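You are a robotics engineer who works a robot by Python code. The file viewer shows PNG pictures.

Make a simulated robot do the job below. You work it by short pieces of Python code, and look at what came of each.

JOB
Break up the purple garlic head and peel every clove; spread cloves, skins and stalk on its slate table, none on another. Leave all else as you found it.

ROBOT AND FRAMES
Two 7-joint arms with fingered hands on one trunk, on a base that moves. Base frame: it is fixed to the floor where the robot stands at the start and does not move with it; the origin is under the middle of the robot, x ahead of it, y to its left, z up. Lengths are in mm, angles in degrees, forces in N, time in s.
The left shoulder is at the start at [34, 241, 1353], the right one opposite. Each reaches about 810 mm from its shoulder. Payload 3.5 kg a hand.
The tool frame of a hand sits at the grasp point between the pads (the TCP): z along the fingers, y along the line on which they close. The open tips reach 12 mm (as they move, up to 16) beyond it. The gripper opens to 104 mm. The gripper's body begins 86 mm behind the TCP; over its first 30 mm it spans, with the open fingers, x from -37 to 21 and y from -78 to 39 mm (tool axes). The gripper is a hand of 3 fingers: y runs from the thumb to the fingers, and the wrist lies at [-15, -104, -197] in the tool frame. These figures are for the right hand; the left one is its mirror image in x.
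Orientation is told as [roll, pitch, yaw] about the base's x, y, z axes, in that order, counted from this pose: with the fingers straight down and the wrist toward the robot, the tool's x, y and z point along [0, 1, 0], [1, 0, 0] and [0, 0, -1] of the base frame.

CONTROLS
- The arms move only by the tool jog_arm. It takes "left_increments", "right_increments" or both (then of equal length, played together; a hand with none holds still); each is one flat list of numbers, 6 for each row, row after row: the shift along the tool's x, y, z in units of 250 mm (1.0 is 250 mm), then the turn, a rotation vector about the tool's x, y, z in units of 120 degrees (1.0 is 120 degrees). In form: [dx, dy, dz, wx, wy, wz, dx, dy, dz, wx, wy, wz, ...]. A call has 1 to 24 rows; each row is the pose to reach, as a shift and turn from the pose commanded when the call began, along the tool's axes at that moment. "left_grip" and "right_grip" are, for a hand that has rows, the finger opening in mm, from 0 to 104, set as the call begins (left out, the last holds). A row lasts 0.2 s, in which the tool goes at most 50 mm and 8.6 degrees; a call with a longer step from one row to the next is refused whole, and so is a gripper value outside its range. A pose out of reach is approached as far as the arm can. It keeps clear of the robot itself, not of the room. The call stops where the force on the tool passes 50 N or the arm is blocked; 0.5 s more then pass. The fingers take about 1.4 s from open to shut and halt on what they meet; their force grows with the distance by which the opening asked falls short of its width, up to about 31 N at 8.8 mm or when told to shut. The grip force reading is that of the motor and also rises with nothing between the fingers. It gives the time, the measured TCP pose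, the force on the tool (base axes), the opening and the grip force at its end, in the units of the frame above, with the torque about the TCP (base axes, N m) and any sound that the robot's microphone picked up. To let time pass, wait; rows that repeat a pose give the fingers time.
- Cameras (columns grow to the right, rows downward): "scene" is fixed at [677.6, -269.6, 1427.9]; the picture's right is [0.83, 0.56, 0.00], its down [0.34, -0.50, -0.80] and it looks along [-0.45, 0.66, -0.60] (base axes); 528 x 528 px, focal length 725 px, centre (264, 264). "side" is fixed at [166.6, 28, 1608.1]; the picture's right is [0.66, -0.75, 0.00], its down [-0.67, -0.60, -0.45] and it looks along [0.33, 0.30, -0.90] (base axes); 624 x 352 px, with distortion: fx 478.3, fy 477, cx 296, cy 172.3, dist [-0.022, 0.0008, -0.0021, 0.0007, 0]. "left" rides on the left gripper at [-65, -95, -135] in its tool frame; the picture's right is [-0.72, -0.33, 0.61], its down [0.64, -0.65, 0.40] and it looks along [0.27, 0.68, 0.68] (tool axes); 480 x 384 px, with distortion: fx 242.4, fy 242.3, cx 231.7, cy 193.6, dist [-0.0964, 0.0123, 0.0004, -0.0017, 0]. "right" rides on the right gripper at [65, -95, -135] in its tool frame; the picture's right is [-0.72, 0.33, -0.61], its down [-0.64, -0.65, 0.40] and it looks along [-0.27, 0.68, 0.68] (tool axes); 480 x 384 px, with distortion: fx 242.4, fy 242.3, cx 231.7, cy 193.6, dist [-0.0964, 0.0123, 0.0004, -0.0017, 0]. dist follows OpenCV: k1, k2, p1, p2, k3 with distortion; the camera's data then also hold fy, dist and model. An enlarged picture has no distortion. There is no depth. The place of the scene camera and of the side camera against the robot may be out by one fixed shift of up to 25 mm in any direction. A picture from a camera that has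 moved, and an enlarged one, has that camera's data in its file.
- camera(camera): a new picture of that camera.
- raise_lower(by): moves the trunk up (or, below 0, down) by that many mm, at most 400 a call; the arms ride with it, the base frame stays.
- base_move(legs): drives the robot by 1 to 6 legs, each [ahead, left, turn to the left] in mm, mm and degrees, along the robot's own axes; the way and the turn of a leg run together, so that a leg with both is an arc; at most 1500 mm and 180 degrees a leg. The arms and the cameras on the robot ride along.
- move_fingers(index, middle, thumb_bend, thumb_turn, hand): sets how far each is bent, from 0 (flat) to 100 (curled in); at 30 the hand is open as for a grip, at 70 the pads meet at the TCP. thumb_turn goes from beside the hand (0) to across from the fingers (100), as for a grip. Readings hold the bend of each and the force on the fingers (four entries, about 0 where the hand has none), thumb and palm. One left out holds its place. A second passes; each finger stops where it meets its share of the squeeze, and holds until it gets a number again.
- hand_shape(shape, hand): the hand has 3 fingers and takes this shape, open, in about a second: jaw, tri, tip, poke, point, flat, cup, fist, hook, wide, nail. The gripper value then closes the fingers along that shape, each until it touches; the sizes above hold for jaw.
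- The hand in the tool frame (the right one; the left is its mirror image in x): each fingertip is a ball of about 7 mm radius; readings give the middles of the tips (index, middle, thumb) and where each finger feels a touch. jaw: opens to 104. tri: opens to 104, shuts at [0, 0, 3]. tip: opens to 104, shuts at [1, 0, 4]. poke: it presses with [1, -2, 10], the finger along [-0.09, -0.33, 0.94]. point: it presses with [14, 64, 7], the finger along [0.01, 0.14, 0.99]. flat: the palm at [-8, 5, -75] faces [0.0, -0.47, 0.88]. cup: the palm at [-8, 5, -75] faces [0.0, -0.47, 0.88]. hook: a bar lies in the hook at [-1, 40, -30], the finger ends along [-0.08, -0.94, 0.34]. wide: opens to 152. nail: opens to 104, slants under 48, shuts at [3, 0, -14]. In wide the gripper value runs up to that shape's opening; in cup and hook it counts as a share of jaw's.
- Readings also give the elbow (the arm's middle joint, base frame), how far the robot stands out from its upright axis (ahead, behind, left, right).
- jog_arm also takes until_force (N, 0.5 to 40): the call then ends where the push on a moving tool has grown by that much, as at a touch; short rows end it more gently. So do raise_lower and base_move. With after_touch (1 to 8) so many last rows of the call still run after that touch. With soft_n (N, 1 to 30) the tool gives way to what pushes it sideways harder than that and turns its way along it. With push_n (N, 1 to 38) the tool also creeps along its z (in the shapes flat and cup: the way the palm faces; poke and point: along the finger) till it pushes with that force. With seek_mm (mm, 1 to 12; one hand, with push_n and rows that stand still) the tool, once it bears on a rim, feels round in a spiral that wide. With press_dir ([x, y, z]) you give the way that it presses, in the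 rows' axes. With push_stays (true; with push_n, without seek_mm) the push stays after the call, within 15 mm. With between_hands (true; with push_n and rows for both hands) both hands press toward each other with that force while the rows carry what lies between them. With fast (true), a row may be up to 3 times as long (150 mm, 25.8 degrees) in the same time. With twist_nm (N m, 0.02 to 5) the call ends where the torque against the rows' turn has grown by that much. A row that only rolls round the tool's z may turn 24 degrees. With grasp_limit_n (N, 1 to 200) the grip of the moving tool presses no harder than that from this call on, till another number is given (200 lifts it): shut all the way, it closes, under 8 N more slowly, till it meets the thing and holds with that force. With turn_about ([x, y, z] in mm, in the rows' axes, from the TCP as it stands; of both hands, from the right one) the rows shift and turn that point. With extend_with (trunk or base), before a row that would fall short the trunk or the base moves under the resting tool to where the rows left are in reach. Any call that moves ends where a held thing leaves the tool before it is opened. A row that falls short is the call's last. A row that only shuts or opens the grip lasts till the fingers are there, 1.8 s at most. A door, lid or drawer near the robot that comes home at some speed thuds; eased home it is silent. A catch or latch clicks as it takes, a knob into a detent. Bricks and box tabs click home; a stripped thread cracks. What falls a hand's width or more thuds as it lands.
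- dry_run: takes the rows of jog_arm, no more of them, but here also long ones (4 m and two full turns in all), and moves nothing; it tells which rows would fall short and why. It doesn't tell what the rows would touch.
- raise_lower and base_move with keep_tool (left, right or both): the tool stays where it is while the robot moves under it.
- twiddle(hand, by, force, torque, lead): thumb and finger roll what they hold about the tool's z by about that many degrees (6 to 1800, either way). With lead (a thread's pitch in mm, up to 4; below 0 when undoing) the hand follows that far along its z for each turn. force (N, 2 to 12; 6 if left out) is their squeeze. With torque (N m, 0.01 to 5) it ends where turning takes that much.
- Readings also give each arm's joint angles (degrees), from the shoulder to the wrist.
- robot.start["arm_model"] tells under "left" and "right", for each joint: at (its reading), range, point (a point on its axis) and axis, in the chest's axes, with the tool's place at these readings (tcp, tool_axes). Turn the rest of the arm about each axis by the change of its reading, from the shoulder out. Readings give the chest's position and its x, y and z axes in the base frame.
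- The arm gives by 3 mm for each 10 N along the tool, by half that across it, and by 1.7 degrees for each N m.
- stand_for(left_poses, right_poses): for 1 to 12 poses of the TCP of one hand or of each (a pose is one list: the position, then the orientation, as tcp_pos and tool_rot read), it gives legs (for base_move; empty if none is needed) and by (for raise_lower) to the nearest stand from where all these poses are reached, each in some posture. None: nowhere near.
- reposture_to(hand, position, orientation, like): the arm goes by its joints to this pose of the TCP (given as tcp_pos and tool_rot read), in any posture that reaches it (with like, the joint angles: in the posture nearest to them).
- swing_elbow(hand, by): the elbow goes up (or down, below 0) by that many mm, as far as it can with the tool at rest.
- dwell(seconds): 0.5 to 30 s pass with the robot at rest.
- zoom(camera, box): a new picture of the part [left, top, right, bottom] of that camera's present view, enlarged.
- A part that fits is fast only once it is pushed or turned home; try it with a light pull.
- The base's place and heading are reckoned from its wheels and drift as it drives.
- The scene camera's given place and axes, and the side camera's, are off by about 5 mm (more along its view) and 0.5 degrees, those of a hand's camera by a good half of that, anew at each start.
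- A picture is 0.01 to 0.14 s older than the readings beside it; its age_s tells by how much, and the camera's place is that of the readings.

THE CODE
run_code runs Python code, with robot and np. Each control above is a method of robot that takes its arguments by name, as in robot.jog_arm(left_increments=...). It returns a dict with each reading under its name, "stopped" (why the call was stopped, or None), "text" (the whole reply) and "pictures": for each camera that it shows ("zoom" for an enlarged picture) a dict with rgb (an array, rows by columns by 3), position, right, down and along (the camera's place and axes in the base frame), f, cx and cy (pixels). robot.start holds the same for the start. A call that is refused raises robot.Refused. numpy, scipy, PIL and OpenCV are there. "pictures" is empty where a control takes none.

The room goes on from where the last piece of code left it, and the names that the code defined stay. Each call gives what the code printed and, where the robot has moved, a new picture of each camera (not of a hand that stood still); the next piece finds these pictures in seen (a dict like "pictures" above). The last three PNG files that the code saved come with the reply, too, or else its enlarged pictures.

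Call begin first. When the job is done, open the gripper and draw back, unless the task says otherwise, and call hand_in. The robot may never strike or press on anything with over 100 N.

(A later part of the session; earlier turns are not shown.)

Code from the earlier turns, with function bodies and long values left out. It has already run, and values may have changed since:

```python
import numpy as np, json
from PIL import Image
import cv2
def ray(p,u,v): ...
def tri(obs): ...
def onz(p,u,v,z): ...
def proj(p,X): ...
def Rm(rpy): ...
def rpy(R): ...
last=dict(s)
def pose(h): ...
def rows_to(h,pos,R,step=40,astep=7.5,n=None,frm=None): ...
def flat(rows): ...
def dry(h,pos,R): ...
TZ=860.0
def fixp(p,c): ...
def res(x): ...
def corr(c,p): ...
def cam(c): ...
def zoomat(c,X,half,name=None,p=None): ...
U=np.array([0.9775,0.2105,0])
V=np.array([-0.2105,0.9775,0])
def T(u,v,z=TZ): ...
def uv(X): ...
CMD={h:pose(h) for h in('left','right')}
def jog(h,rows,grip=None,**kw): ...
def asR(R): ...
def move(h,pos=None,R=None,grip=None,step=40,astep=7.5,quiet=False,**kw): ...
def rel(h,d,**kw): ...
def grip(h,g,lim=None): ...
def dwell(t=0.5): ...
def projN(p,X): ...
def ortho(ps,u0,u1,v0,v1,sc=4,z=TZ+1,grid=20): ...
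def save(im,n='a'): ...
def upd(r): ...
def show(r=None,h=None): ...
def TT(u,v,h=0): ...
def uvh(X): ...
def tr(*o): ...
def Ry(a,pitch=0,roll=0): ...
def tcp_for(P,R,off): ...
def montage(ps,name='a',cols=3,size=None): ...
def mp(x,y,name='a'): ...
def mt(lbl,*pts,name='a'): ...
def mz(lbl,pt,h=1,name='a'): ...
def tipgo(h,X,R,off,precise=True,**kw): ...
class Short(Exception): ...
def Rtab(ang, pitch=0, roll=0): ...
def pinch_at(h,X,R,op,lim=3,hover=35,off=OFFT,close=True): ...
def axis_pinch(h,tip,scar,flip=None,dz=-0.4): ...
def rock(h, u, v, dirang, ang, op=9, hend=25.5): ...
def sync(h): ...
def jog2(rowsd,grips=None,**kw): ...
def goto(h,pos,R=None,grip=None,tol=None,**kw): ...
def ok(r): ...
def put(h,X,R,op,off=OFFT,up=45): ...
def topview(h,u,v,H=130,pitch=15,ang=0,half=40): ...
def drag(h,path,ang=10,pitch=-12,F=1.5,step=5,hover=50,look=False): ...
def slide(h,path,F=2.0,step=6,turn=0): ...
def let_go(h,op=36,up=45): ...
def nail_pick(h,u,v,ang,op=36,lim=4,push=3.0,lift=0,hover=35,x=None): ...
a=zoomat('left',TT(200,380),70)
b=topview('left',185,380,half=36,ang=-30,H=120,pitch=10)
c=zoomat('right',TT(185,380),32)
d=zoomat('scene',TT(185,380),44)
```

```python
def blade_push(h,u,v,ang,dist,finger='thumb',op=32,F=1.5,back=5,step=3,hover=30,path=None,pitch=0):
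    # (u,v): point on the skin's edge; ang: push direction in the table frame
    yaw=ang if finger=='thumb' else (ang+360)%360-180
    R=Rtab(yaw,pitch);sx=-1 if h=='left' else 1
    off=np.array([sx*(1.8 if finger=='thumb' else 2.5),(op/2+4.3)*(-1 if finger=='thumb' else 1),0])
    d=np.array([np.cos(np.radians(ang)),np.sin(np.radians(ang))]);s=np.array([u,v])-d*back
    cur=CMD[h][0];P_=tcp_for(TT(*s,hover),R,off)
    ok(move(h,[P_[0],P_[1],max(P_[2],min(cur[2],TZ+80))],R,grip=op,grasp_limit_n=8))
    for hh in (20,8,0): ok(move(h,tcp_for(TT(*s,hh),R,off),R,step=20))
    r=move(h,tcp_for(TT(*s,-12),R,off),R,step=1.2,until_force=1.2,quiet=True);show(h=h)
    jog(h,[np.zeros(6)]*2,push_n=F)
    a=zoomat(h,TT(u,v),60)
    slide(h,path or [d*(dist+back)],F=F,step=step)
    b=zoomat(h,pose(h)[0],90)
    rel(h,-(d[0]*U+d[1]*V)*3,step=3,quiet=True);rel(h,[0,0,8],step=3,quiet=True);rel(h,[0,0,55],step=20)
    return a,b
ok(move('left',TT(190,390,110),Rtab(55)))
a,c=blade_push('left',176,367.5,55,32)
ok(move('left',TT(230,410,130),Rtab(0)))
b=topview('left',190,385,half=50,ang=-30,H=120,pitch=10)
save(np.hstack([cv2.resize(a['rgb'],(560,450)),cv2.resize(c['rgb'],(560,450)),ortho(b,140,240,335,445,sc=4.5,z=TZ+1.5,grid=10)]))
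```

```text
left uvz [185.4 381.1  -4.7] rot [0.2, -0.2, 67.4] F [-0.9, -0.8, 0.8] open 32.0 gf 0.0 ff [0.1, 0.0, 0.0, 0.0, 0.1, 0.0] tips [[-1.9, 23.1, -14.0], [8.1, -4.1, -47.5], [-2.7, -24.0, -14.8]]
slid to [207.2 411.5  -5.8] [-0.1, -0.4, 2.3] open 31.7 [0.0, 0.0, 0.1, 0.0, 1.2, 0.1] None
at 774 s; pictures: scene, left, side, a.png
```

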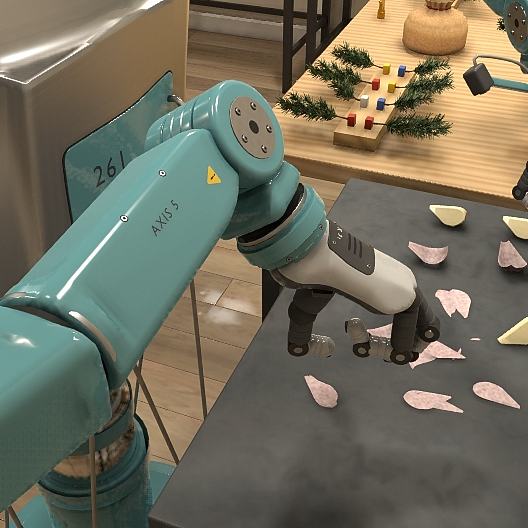

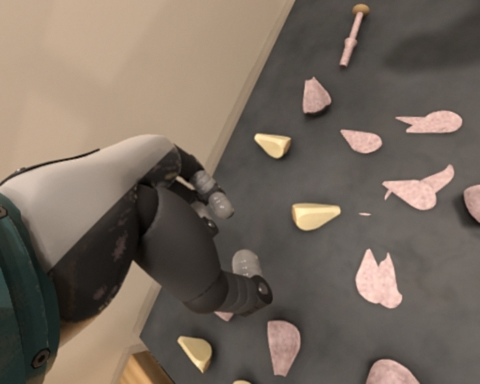

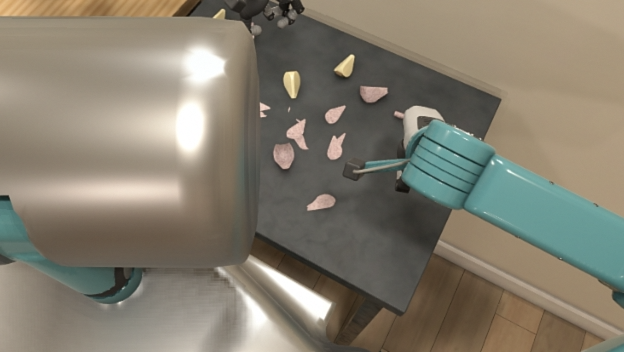

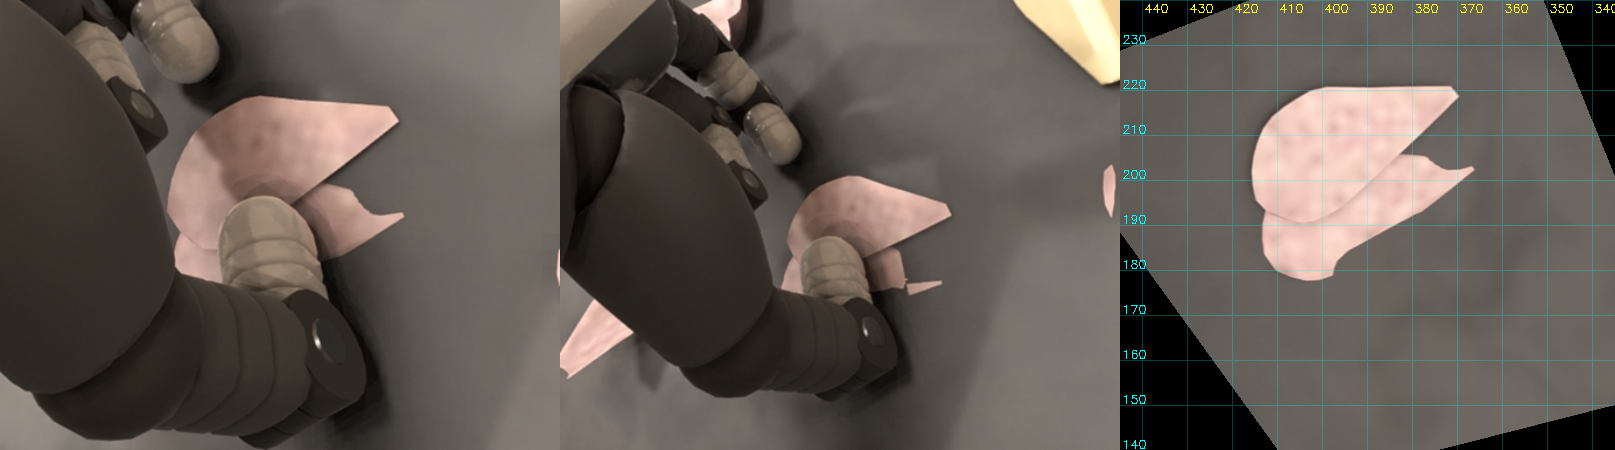

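```python
def spread(h,pi,pt,F=3.0,to=48,share=1.0,inc=8):
    # index nail on point pi, thumb nail on pt; share=1: only the thumb travels, 0: only the index
    pi=np.array(pi,float);pt=np.array(pt,float);d=pi-pt;L=np.linalg.norm(d);ang=np.degrees(np.arctan2(d[1],d[0]));op=L-10
    R=Rtab(ang);off=np.array([-2.5 if h=='left' else 2.5,0,0]);c=(pi+pt)/2
    cur=CMD[h][0];P_=tcp_for(TT(*c,30),R,off)
    ok(move(h,[P_[0],P_[1],max(P_[2],min(cur[2],TZ+80))],R,grip=op,grasp_limit_n=8));dwell(0.5)
    for hh in (20,8,1): ok(move(h,tcp_for(TT(*c,hh),R,off),R,step=20))
    r=move(h,tcp_for(TT(*c,-12),R,off),R,step=1.2,until_force=1.5,quiet=True)
    jog(h,[np.zeros(6)]*2,push_n=F);show(h=h)
    a=zoomat(h,TT(*c),60)
    while op<to-1:
        s=min(inc,to-op);op+=s
        r=jog(h,[np.r_[0,-s*(share-0.5)/250,0,0,0,0]]*2,op,push_n=F);print(round(op),last[h+'_opening'],last[h+'_wrist_force'],last[h+'_finger forces'],r['stopped'])
    b=zoomat(h,TT(*c),80)
    rel(h,[0,0,8],step=3,quiet=True);rel(h,[0,0,55],step=20)
    return a,b
ok(move('left',TT(200,402,100),Rtab(25)))
a,c=spread('left',(212,408),(186,398))
b=topview('left',190,395,half=50,ang=-30,H=120,pitch=10)
save(np.hstack([cv2.resize(a['rgb'],(560,450)),cv2.resize(c['rgb'],(560,450)),ortho(b,140,240,335,445,sc=4.5,z=TZ+1.5,grid=10)]))
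```

```text
left uvz [197.2 405.8  -5.8] rot [0.0, -0.1, 33.1] F [-1.1, 1.4, 4.9] open 19.1 gf 0.1 ff [1.3, 0.1, 0.0, 0.0, 3.5, 0.0] tips [[-3.0, 16.4, -13.6], [8.9, -4.9, -47.5], [-3.0, -16.5, -15.0]]
26 29.7 [1.3, -0.3, 1.4] [1.7, 0.1, 0.1, 0.0, 0.1, 0.0] None
34 34.9 [0.5, 0.0, 3.4] [3.5, 0.0, 0.0, 0.1, 0.0, 0.0] None
42 44.2 [0.0, 0.9, 3.2] [3.4, 0.1, 0.1, 0.0, 0.0, 0.1] None
48 48.6 [0.9, 0.0, 3.8] [3.2, 0.0, 0.1, 0.0, 0.1, 0.0] None
at 790 s; pictures: scene, left, side, a.png
```

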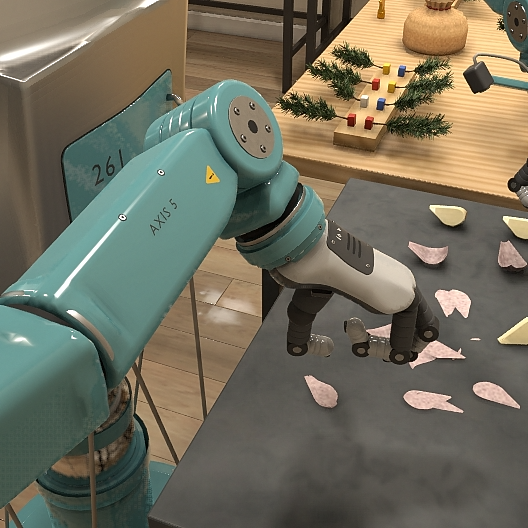

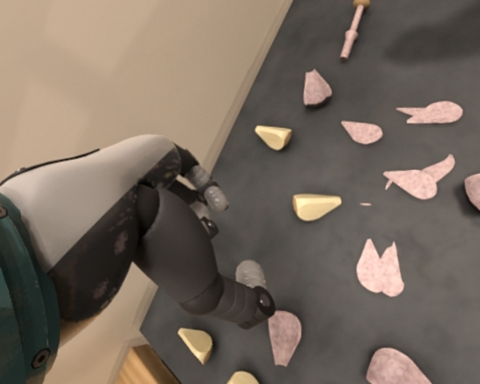

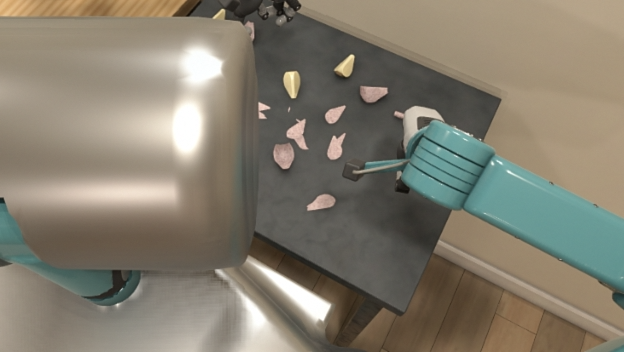

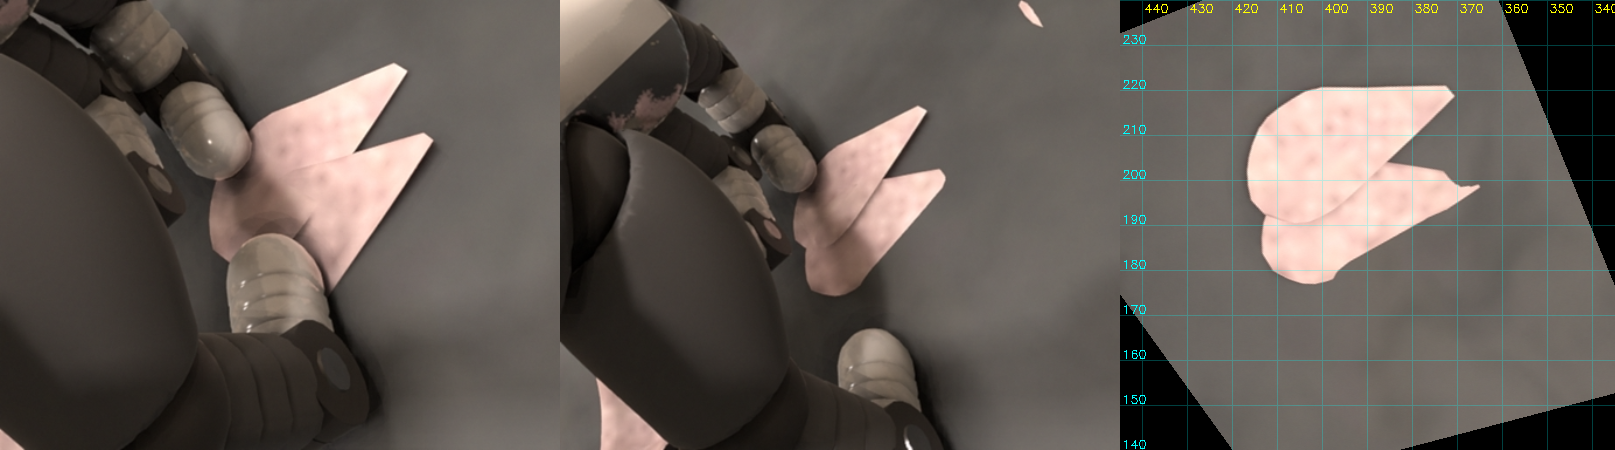

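```python
def park(h):
    if CMD[h][0][2]<TZ+100: ok(rel(h,[0,0,TZ+110-CMD[h][0][2]]))
    if h=='left': ok(move('left',TT(190,560,180),Ry(-50)))
    else: ok(move('right',TT(150,90,150),Rtab(15)))
park('left')
ok(move('right',TT(200,330,130),Rtab(75)))
a,c=blade_push('right',209.5,380,75,22,op=40,back=5,F=2)
ok(rel('right',[0,0,40]))
b=topview('right',200,400,half=50,ang=45,H=120,pitch=5)
save(np.hstack([cv2.resize(a['rgb'],(560,450)),cv2.resize(c['rgb'],(560,450)),ortho(b,155,255,350,460,sc=4.5,z=TZ+1.5,grid=10)]))
```

```text
right uvz [215.9 398.5  -4.7] rot [0.0, -0.3, 87.3] F [0.2, -0.4, 0.6] open 40.8 gf 0.0 ff [0.0, 0.0, 0.1, 0.0, 0.2, 0.1] tips [[2.1, 28.5, -14.8], [-9.7, -3.5, -47.3], [1.4, -27.3, -14.8]]
slid to [222.9 424.   -6.6] [0.8, -0.6, -0.3] open 41.6 [0.4, 0.0, 0.0, 0.0, 0.0, 0.0] None
at 807 s; pictures: scene, right, left, side, a.png
```

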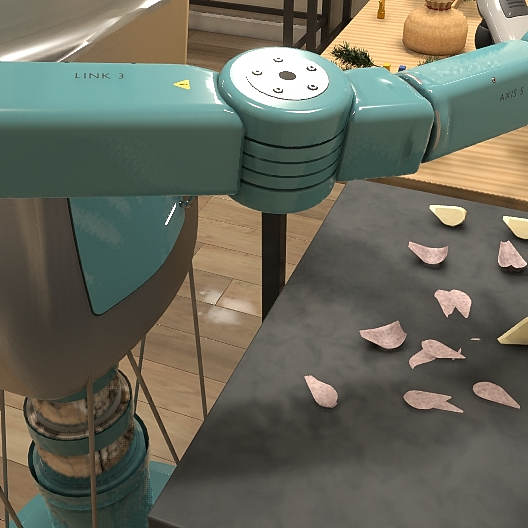

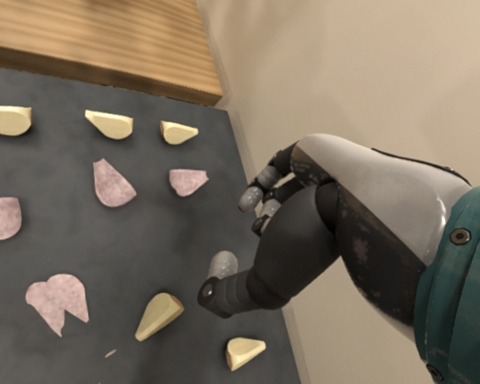

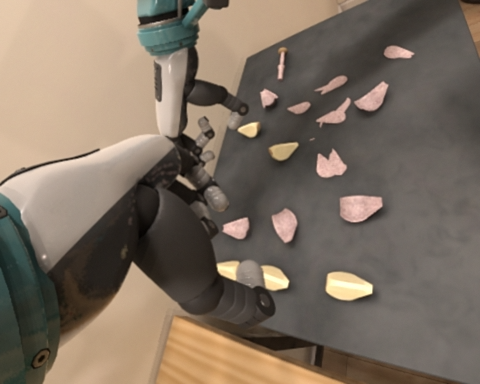

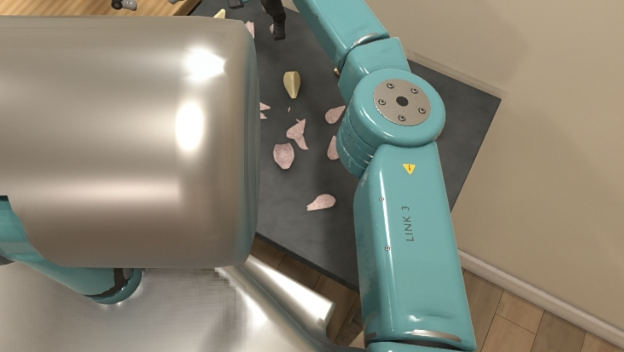

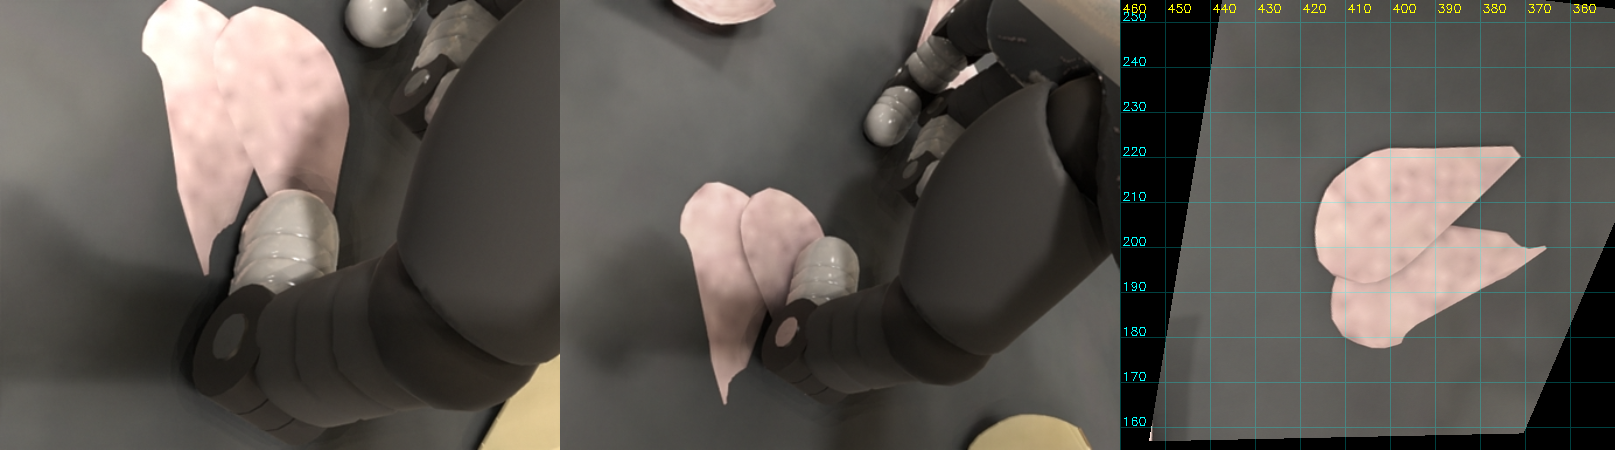

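```python
def touch(h,F=3.0):
    r=rel(h,[0,0,-14],step=1.5,until_force=2.5,quiet=True)
    R=CMD[h][1]
    jog(h,[np.zeros(6)]*4,push_n=F,press_dir=[float(x) for x in R.T@[0,0,-1.]])
ok(move('right',TT(150,130,60),Rtab(45)))
for op in (40,20):
  for pit in (0,-1,-2,-3.5):
    ok(move('right',TT(150,130,0),Rtab(45,pit),grip=op,step=12));dwell(0.5)
    touch('right');print(op,pit,round(pose('right')[0][2]-TZ,1),last['right_tool_rot'],last['right_wrist_force'],last['right_finger forces'],[l for l in last['text'].split('\n') if 'touch' in l or 'feel' in l])
    rel('right',[0,0,7],step=4)
print(last['text'])
```

```text
40 0 -5.5 [-0.2, 0.2, 57.0] [0.2, 0.4, 2.3] [2.6, 0.0, 0.1, 0.1, 0.1, 0.0] ['right_touch: [[4.5, 23.6, -6.0], -, -]']
40 -1 -7.2 [0.2, -0.9, 57.3] [0.5, 0.2, 2.2] [0.5, 0.0, 0.0, 0.0, 2.4, 0.0] ['right_touch: [[4.8, 22.7, -7.3], -, [-2.1, -28.6, -8.2]]']
40 -2 -6.6 [0.0, -2.0, 57.1] [1.0, 0.5, 3.2] [0.1, 0.1, 0.0, 0.0, 2.9, 0.0] ['right_touch: [-, -, [-1.4, -29.6, -6.4]]']
40 -3.5 -6.6 [-0.1, -3.7, 57.0] [0.4, -1.1, 5.1] [0.0, 0.0, 0.0, 0.1, 4.8, 0.0] ['right_touch: [-, -, [-1.6, -29.7, -8.0]]']
20 0 -6.8 [0.1, -0.3, 57.1] [0.8, 0.4, 4.2] [4.3, 0.0, 0.0, 0.0, 0.0, 0.0] ['right_touch: [[6.2, 11.4, -7.2], -, -]']
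20 -1 -9.4 [-0.1, -0.8, 57.5] [1.9, 0.0, 4.7] [3.0, 0.0, 0.0, 0.0, 1.4, 0.0] ['right_touch: [[6.4, 13.7, -7.4], -, [1.3, -17.8, -8.8]]']
20 -2 -6.5 [-0.1, -1.8, 57.0] [0.8, -0.1, 2.2] [1.0, 0.0, 0.0, 0.1, 2.0, 0.0] ['right_touch: [[6.4, 12.5, -5.2], -, [0.7, -18.7, -8.2]]']
20 -3.5 -6.5 [0.0, -3.7, 56.9] [-0.4, 0.5, 2.5] [0.1, 0.1, 0.0, 0.0, 2.7, 0.1] ['right_touch: [-, -, [-1.4, -18.2, -8.5]]']
t: 849.2
left_tcp_pos: [449.7, 563.3, 1042.1]
left_tool_rot: [-0.1, -0.2, -37.7]
left_wrist_force: [-0.4, 0.8, 0.7]
left_ft_torque: [-0.02, -0.01, 0.01]
left_opening: 48.4
left_grip_force: 0.1
left_shape: nail
left_bend: [59.0, 93.0, 39.0, 100.0]
left_finger forces: [0.0, 0.0, 0.1, 0.0, 0.0, 0.1]
left_fingertips: [[-1.4, 31.6, -14.1], [8.9, -4.9, -47.5], [-0.7, -31.1, -13.6]]
left_joint angles: [110.1, 82.1, -100.6, 110.9, 107.5, -57.5, -24.9]
left_elbow: [100.6, 692.8, 1228.9]
right_tcp_pos: [497.8, 132.3, 858.4]
right_tool_rot: [0.0, -3.7, 56.9]
right_wrist_force: [0.2, -1.3, -0.4]
right_ft_torque: [0.02, 0.01, -0.01]
right_opening: 20.3
right_grip_force: 0.1
right_shape: nail
right_bend: [72.0, 93.0, 50.0, 100.0]
right_finger forces: [0.1, 0.0, 0.0, 0.0, 0.1, 0.0]
right_fingertips: [[2.7, 16.9, -12.6], [-9.7, -3.5, -47.3], [1.8, -19.6, -14.4]]
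right_joint angles: [69.7, 49.0, -95.6, 124.1, 31.0, -47.6, 47.6]
right_elbow: [424.5, -243.9, 1114.7]
right joints allow a turn about the tool's z of: [80.0, -30.0]
trunk travel left (down, up): [-314.0, 440.0]
robot x, y, heading: [83.4, 140.6, 11.6]
stands out: [495.0, 240.0, 599.0, 513.0]
chest position: [124.6, 150.3, 1220.3]
chest axes: [[0.9722, 0.2032, -0.1166], [-0.2046, 0.9788, 0.0], [0.1141, 0.0239, 0.9932]]
at 849 s; pictures: scene, right, side
```

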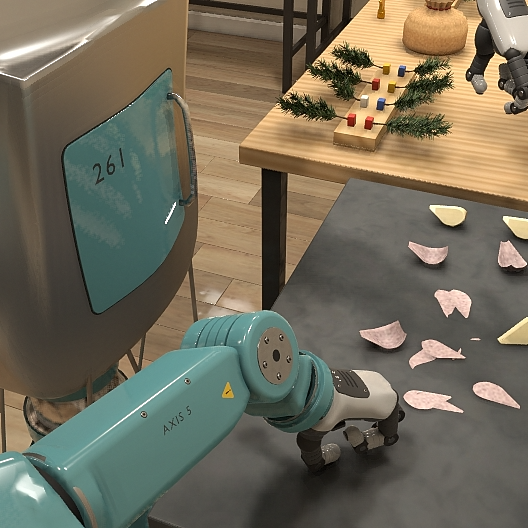

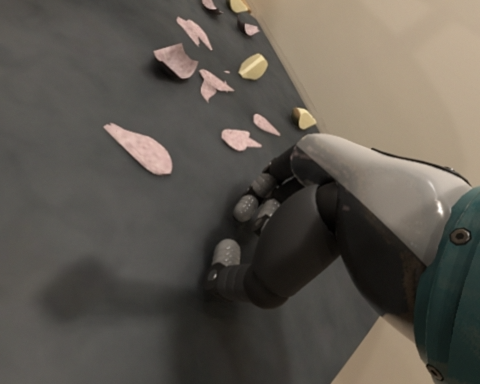

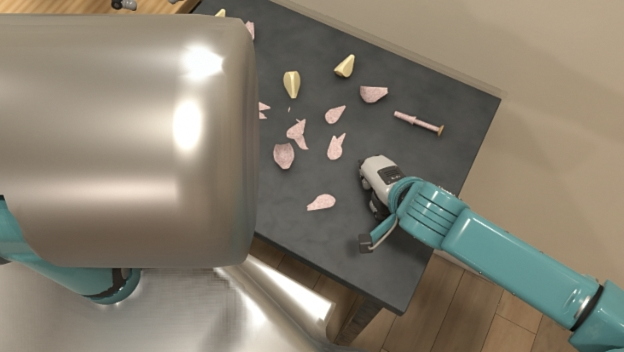

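```python
def plough(h,start,ang,dist,op=20,F=2.5,pitch=6,step=3,path=None,pics=True):
    # index nail edge starts at table point `start`, pushes along table direction ang
    yaw=(ang+360)%360-180;R=Rtab(yaw,pitch);sx=-1 if h=='left' else 1
    off=np.array([sx*2.5,op/2+2.5,-7.0])
    d=np.array([np.cos(np.radians(ang)),np.sin(np.radians(ang))])
    cur=CMD[h][0];P_=tcp_for(TT(*start,45),R,off)
    ok(move(h,[P_[0],P_[1],max(P_[2],min(cur[2],TZ+80))],R,grip=op,grasp_limit_n=8))
    for hh in (28,15,6): ok(move(h,tcp_for(TT(*start,hh),R,off),R,step=20))
    r=move(h,tcp_for(TT(*start,-6),R,off),R,step=1.5,until_force=2.5,quiet=True)
    jog(h,[np.zeros(6)]*3,push_n=F,press_dir=[float(x) for x in R.T@[0,0,-1.]])
    print('edge at',uvh(pose(h)[0]+R@off).round(1),last[h+'_finger forces'],last.get(h+'_touch'))
    a=zoomat(h,TT(*start),60) if pics else None
    slide(h,path or [d*dist],F=F,step=step)
    b=zoomat(h,pose(h)[0],80) if pics else None
    rel(h,-(d[0]*U+d[1]*V)*3,step=3,quiet=True);rel(h,[0,0,8],step=3,quiet=True);rel(h,[0,0,55],step=20)
    return a,b
def rs(z,h=450): return cv2.resize(z['rgb'],(int(z['rgb'].shape[1]*h/z['rgb'].shape[0]),h))
park('right')
ok(move('left',TT(210,420,130),Rtab(-105)))
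a,c=plough('left',(208.5,375),75,32)
ok(rel('left',[0,0,40]))
b=topview('left',200,400,half=50,ang=-60,H=120,pitch=5)
save(np.hstack([rs(a),rs(c),ortho(b,155,255,350,460,sc=4.5,z=TZ+1.5,grid=10)]))
```

```text
edge at [210.6 376.2   1.3] [2.5, 0.1, 0.0, 0.0, 0.1, 0.1] [[-5.4, 21.7, -7.0], None, None]
slid to [224.1 418.3  -4.8] [-0.3, -1.2, 3.7] open 18.7 [4.3, 0.1, 0.1, 0.1, 0.0, 0.1] None
at 868 s; pictures: scene, right, left, side, a.png
```

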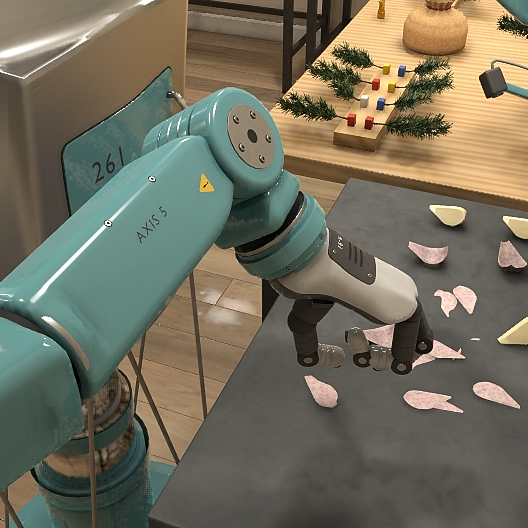

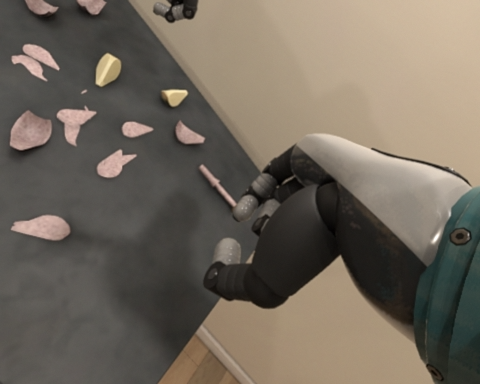

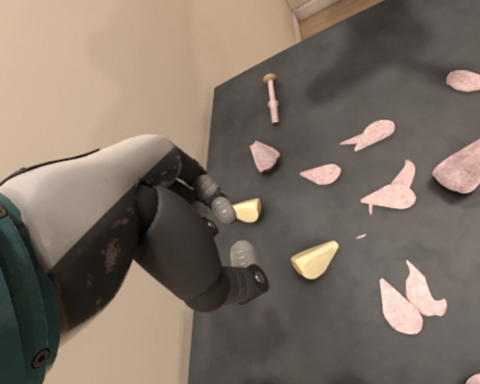

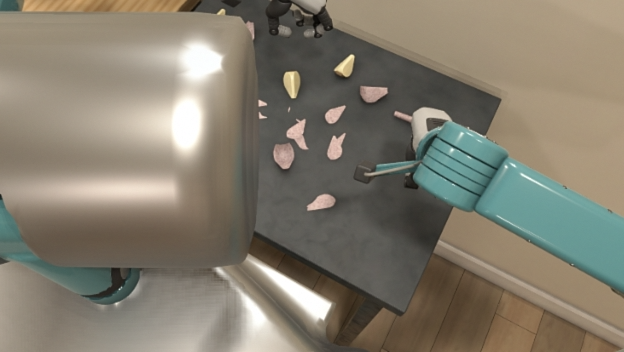

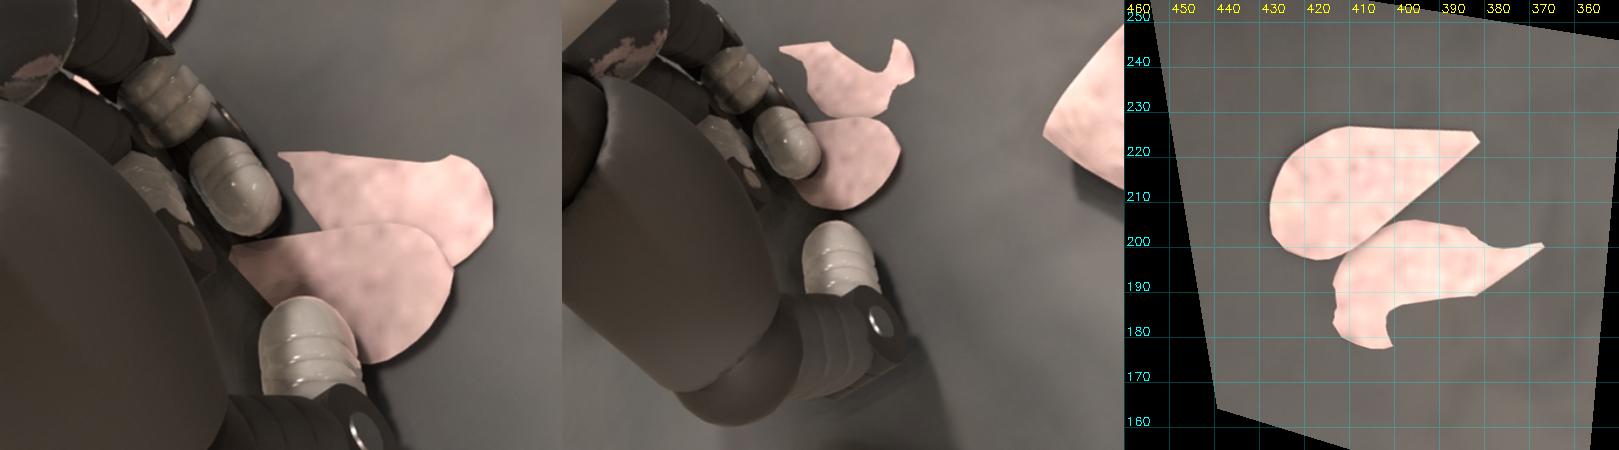

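```python
show(h='left'); show(h='right')
```

```text
left uvz [297.9 360.  120.6] rot [-0.2, 5.0, -47.9] F [0.0, -0.5, 0.3] open 20.5 gf 0.0 ff [0.0, 0.1, 0.0, 0.0, 0.0, 0.0] tips [[-2.4, 18.0, -12.9], [8.9, -4.9, -47.5], [-3.2, -18.2, -15.1]]
right uvz [152.7  90.3 150.5] rot [0.1, 0.2, 27.6] F [0.6, -0.2, -0.5] open 20.3 gf 0.0 ff [0.0, 0.0, 0.0, 0.1, 0.0, 0.0] tips [[2.7, 16.9, -12.6], [-9.7, -3.5, -47.3], [2.3, -17.8, -15.4]]
at 868 s; pictures: none, as the robot has not moved
```

```python
ps=[]
ps.append(topview('left',200,395,ang=-60,pitch=5,half=50))
ps.append(topview('left',200,310,ang=-60,pitch=5,half=60))
ps.append(topview('left',205,240,ang=-60,pitch=5,half=60))
ps.append(topview('left',100,200,ang=-60,pitch=5,half=50))
save(ortho(ps,40,300,150,460,sc=5))
montage(ps,'a',cols=2,size=700)
```

```text
at 872 s; pictures: scene, left, side, a.png
```

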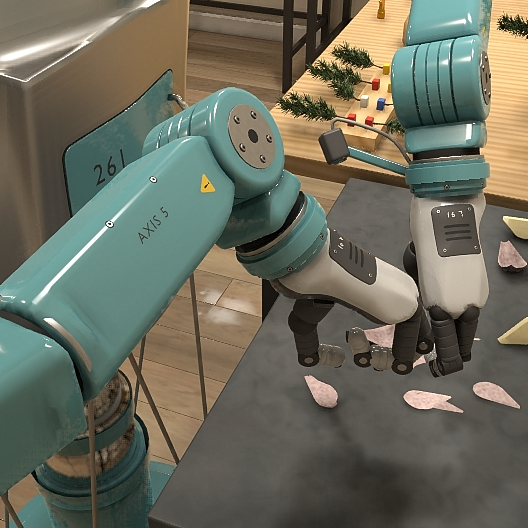

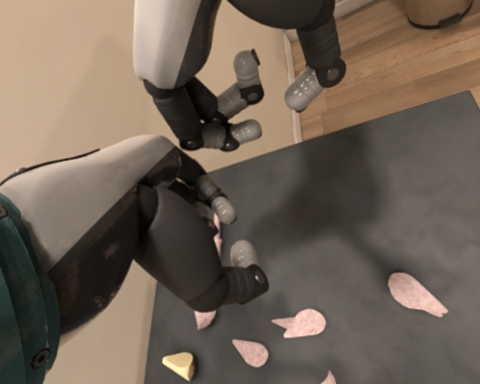

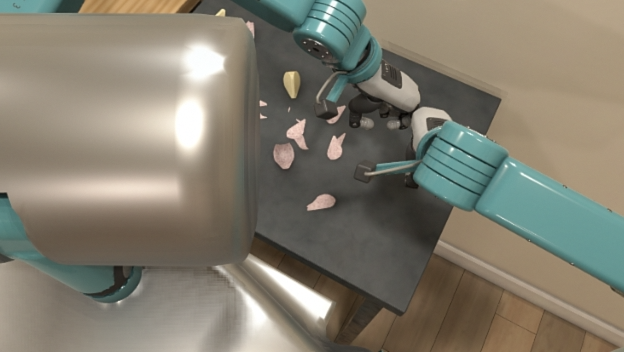

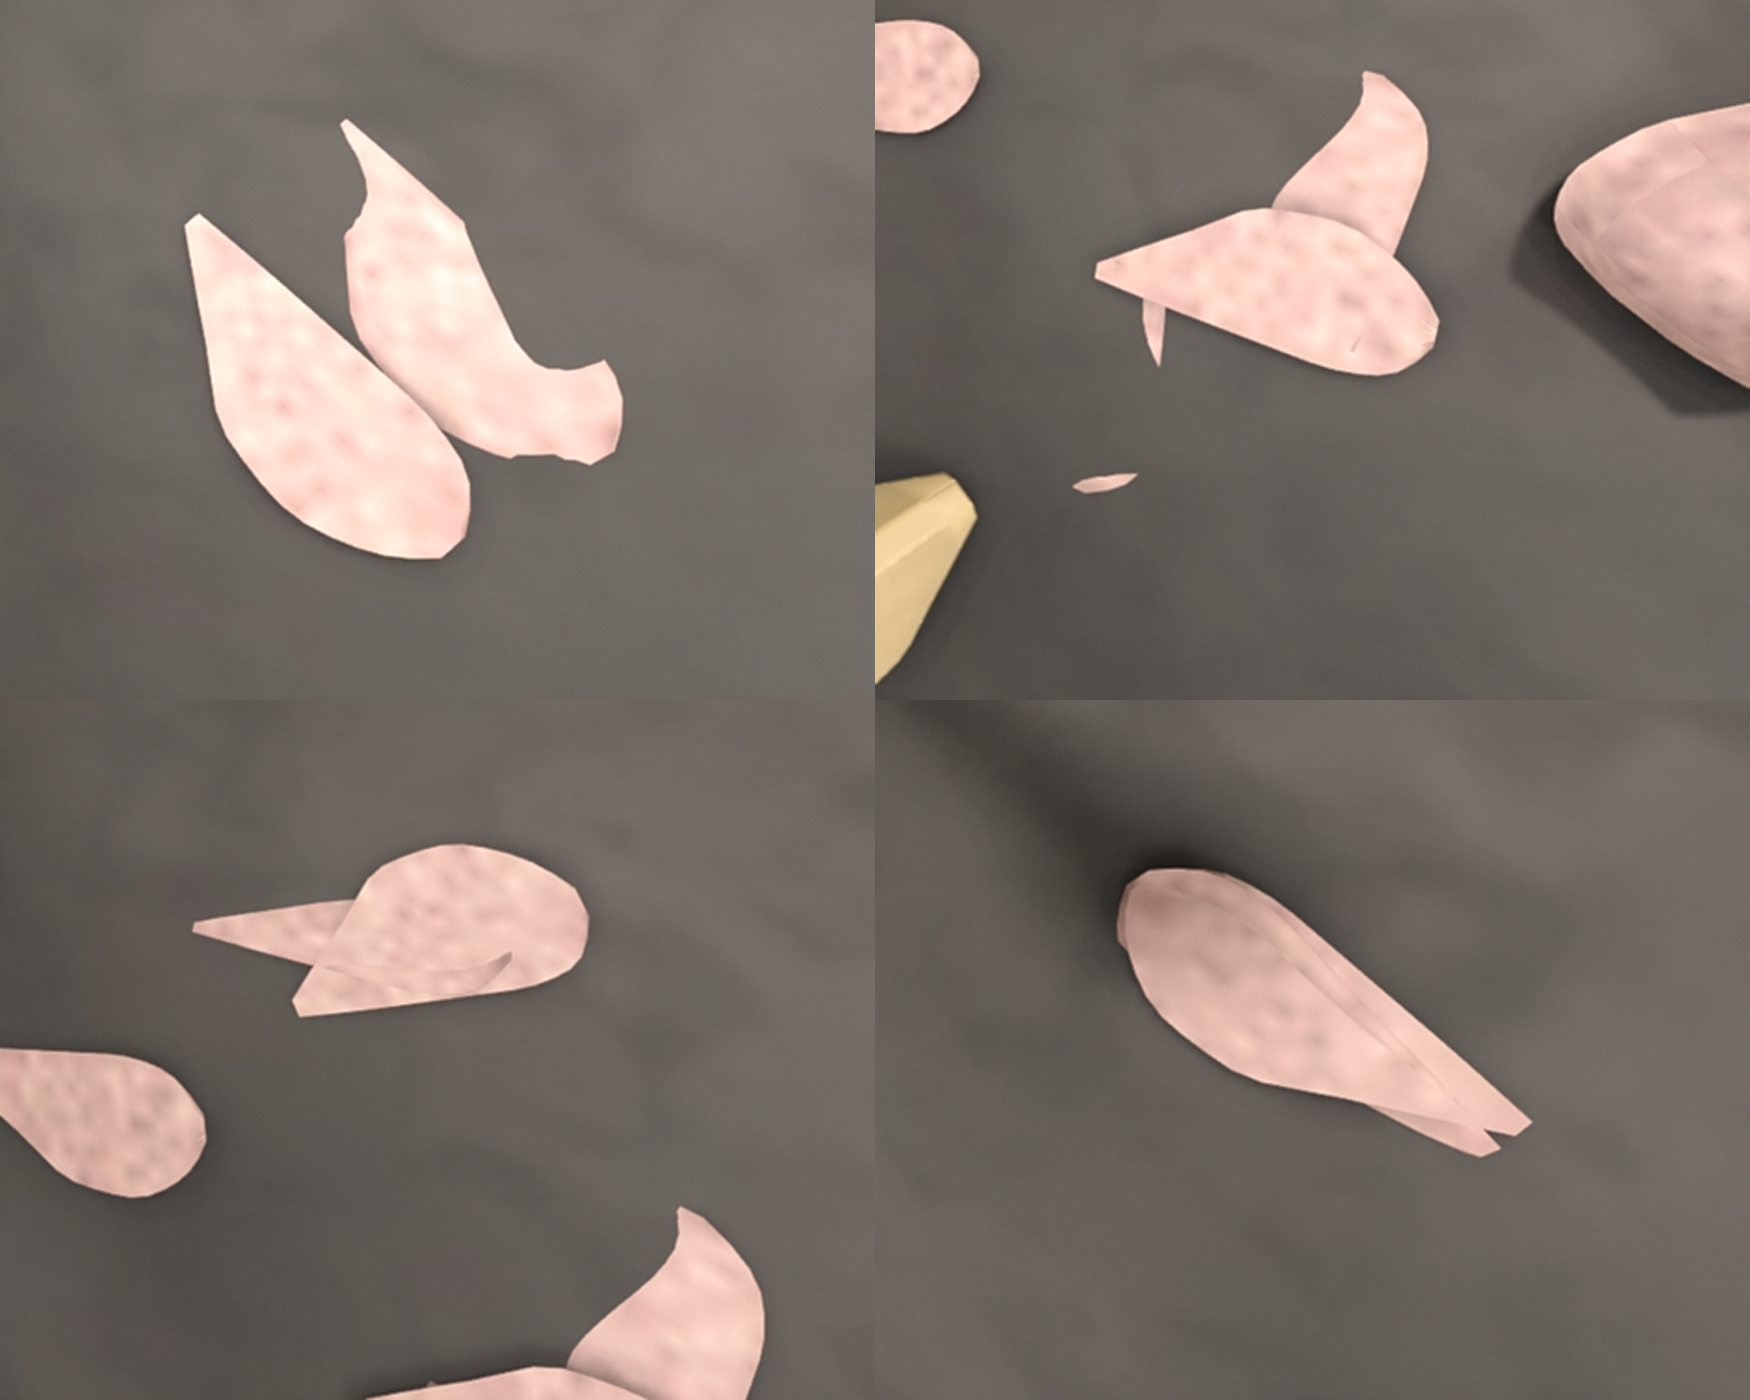

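```python
ok(move('left',TT(290,380,130),Rtab(-60,5)))
show(h='left');show(h='right')
PS=ps
Image.fromarray(ortho([ps[3],ps[2],ps[1],ps[0]],50,300,160,460,sc=6,grid=10)).save('b.png')
```

```text
left uvz [291.8 380.2 129.7] rot [-0.2, 4.8, -47.8] F [0.5, 0.3, -0.6] open 20.5 gf 0.0 ff [0.0, 0.1, 0.1, 0.0, 0.0, 0.0] tips [[-2.4, 18.0, -12.9], [8.9, -4.9, -47.5], [-3.2, -18.2, -15.1]]
right uvz [152.8  89.9 150.4] rot [0.1, 0.2, 27.6] F [0.1, 0.4, 0.5] open 20.3 gf 0.2 ff [0.0, 0.0, 0.0, 0.0, 0.0, 0.0] tips [[2.7, 16.9, -12.6], [-9.7, -3.5, -47.3], [2.3, -17.8, -15.4]]
at 874 s; pictures: scene, left, side, b.png
```

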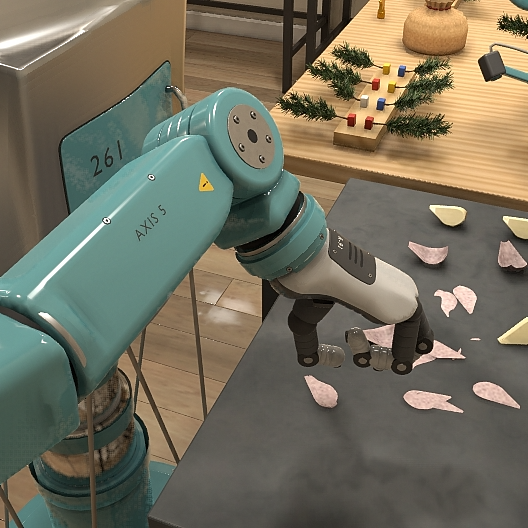

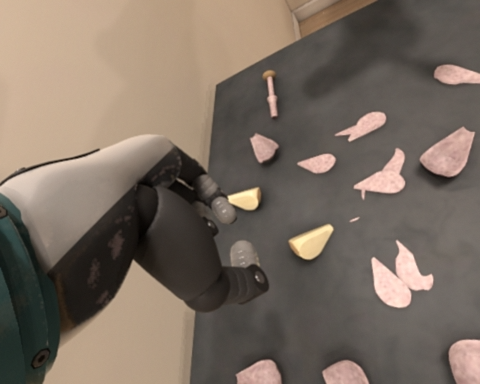

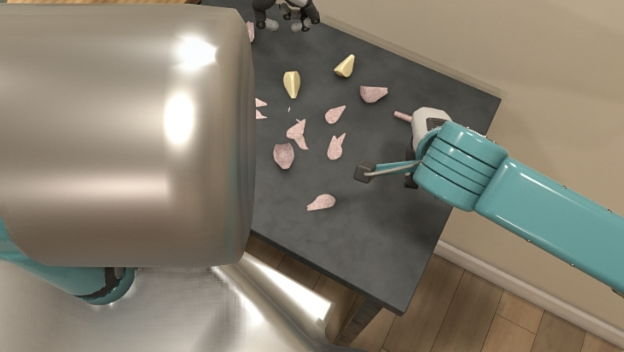

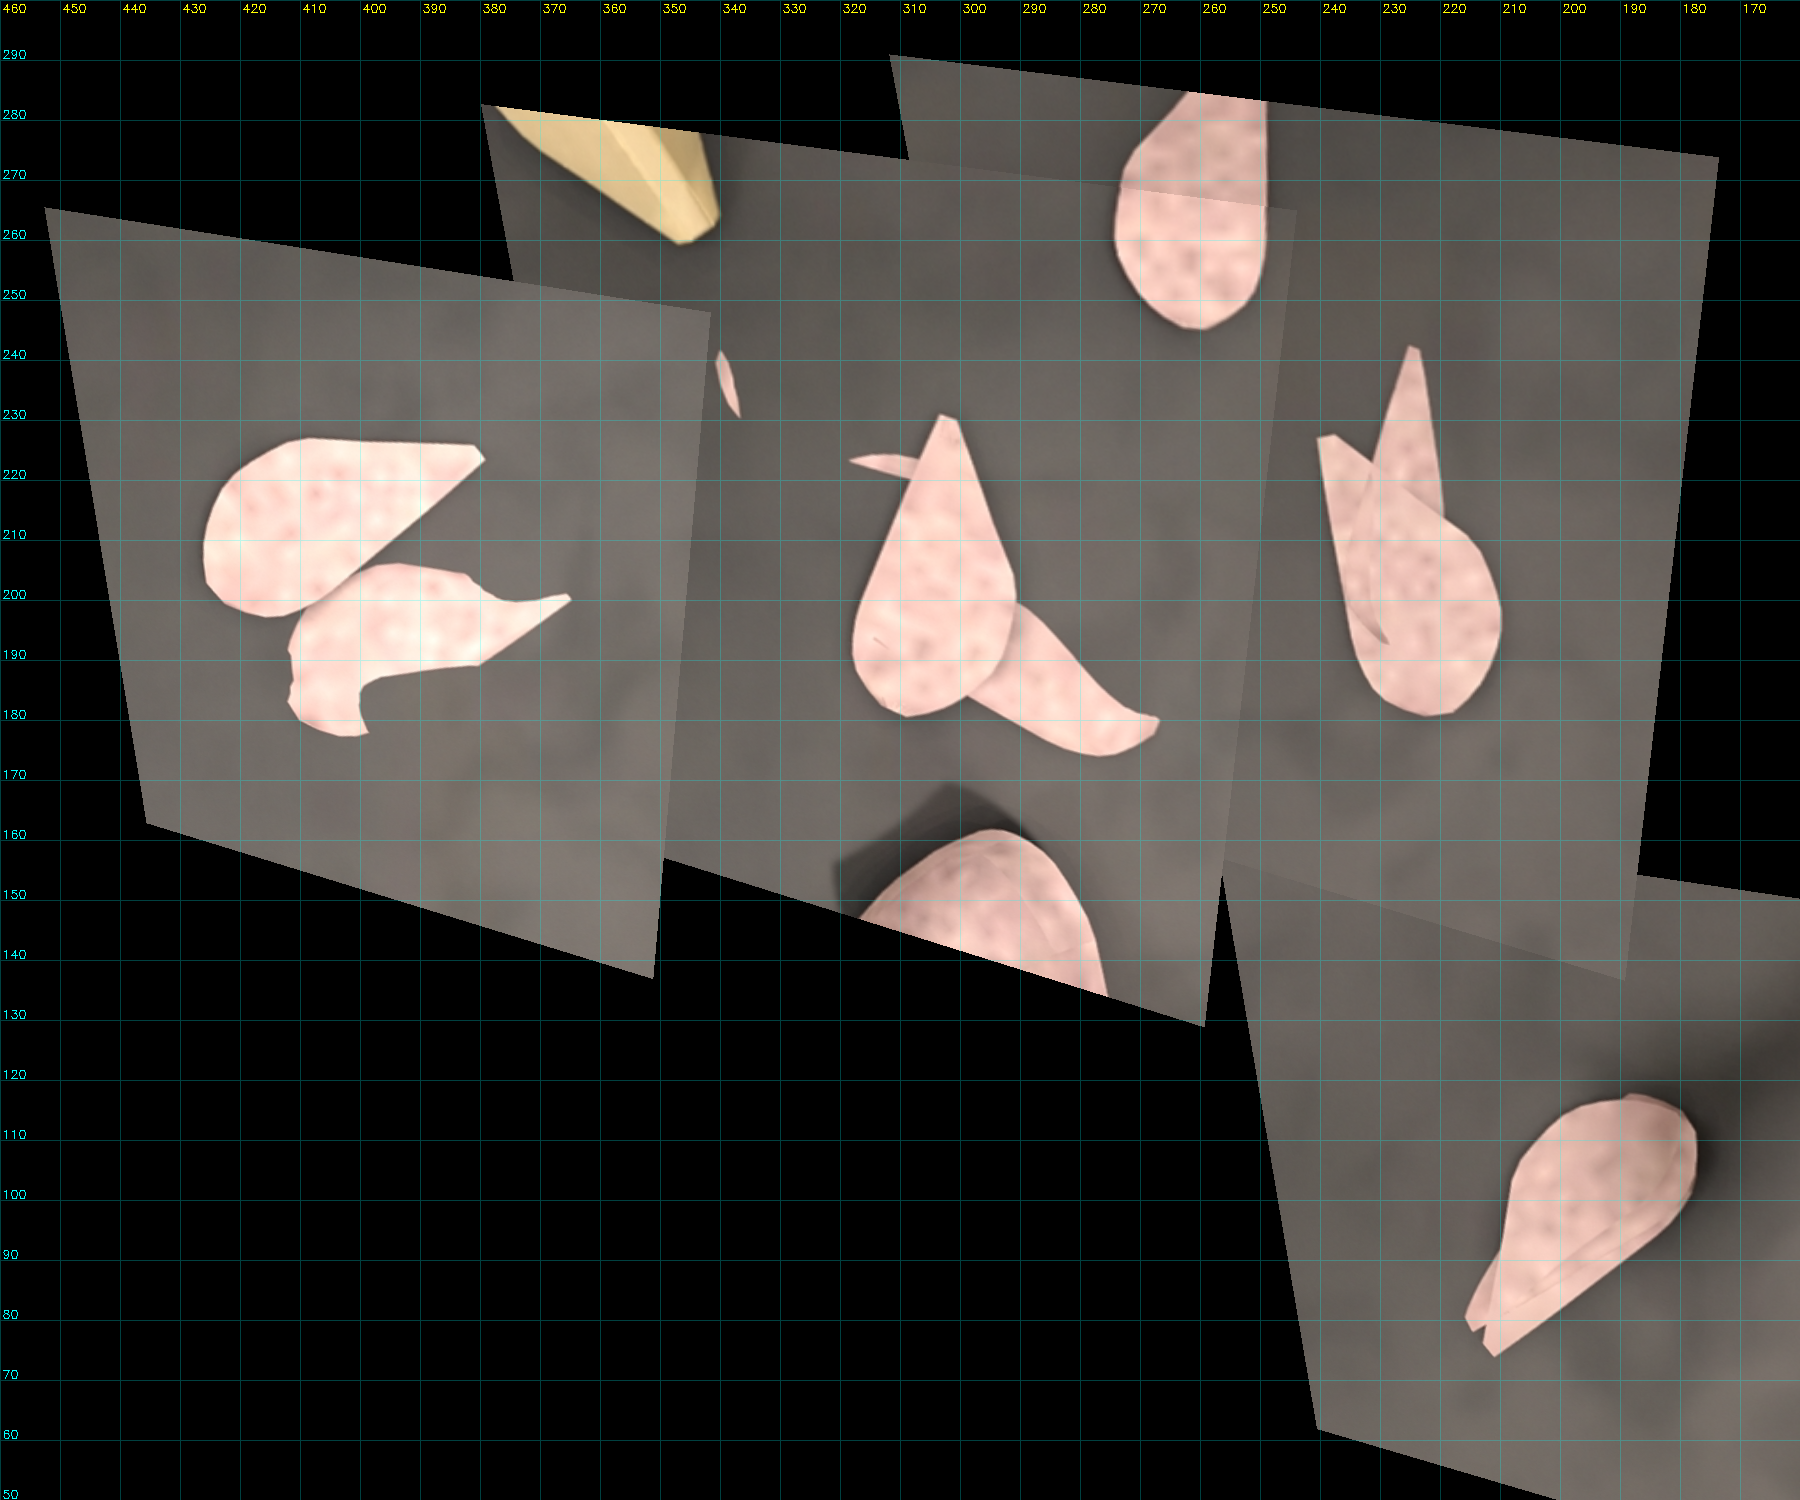

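```python
def land(h,u,v,ang,op,pitch=-1,F=2.5,hover=35,lim=8):
    R=Rtab(ang,pitch);off=np.array([-2.4 if h=='left' else 2.4,0,-7.0])
    cur=CMD[h][0];P_=tcp_for(TT(u,v,hover+7),R,off)
    ok(move(h,[P_[0],P_[1],max(P_[2],min(cur[2],TZ+80))],R,grip=op,grasp_limit_n=lim))
    for hh in (27,15,6): ok(move(h,tcp_for(TT(u,v,hh),R,off),R,step=20))
    r=move(h,tcp_for(TT(u,v,-6),R,off),R,step=1.5,until_force=2.5,quiet=True)
    jog(h,[np.zeros(6)]*3,push_n=F,press_dir=[float(x) for x in R.T@[0,0,-1.]])
    show(h=h)
def up(h,back=(0,0),H=55):
    if any(back): rel(h,back[0]*U+back[1]*V,step=3,quiet=True)
    rel(h,[0,0,8],step=3,quiet=True);rel(h,[0,0,H],step=20)
land('left',221.5,385,18,12)
a=zoomat('left',TT(215,395),50)
montage([a],'a',size=700)
```

```text
left uvz [221.  386.8  -6.9] rot [0.1, -1.2, 30.1] F [-0.7, 0.5, 2.1] open 12.7 gf 0.2 ff [1.3, 0.0, 0.0, 0.0, 1.3, 0.0] tips [[-3.6, 13.9, -14.5], [8.9, -4.9, -47.5], [-1.9, -14.3, -14.7]]
at 881 s; pictures: scene, left, side, a.png
```

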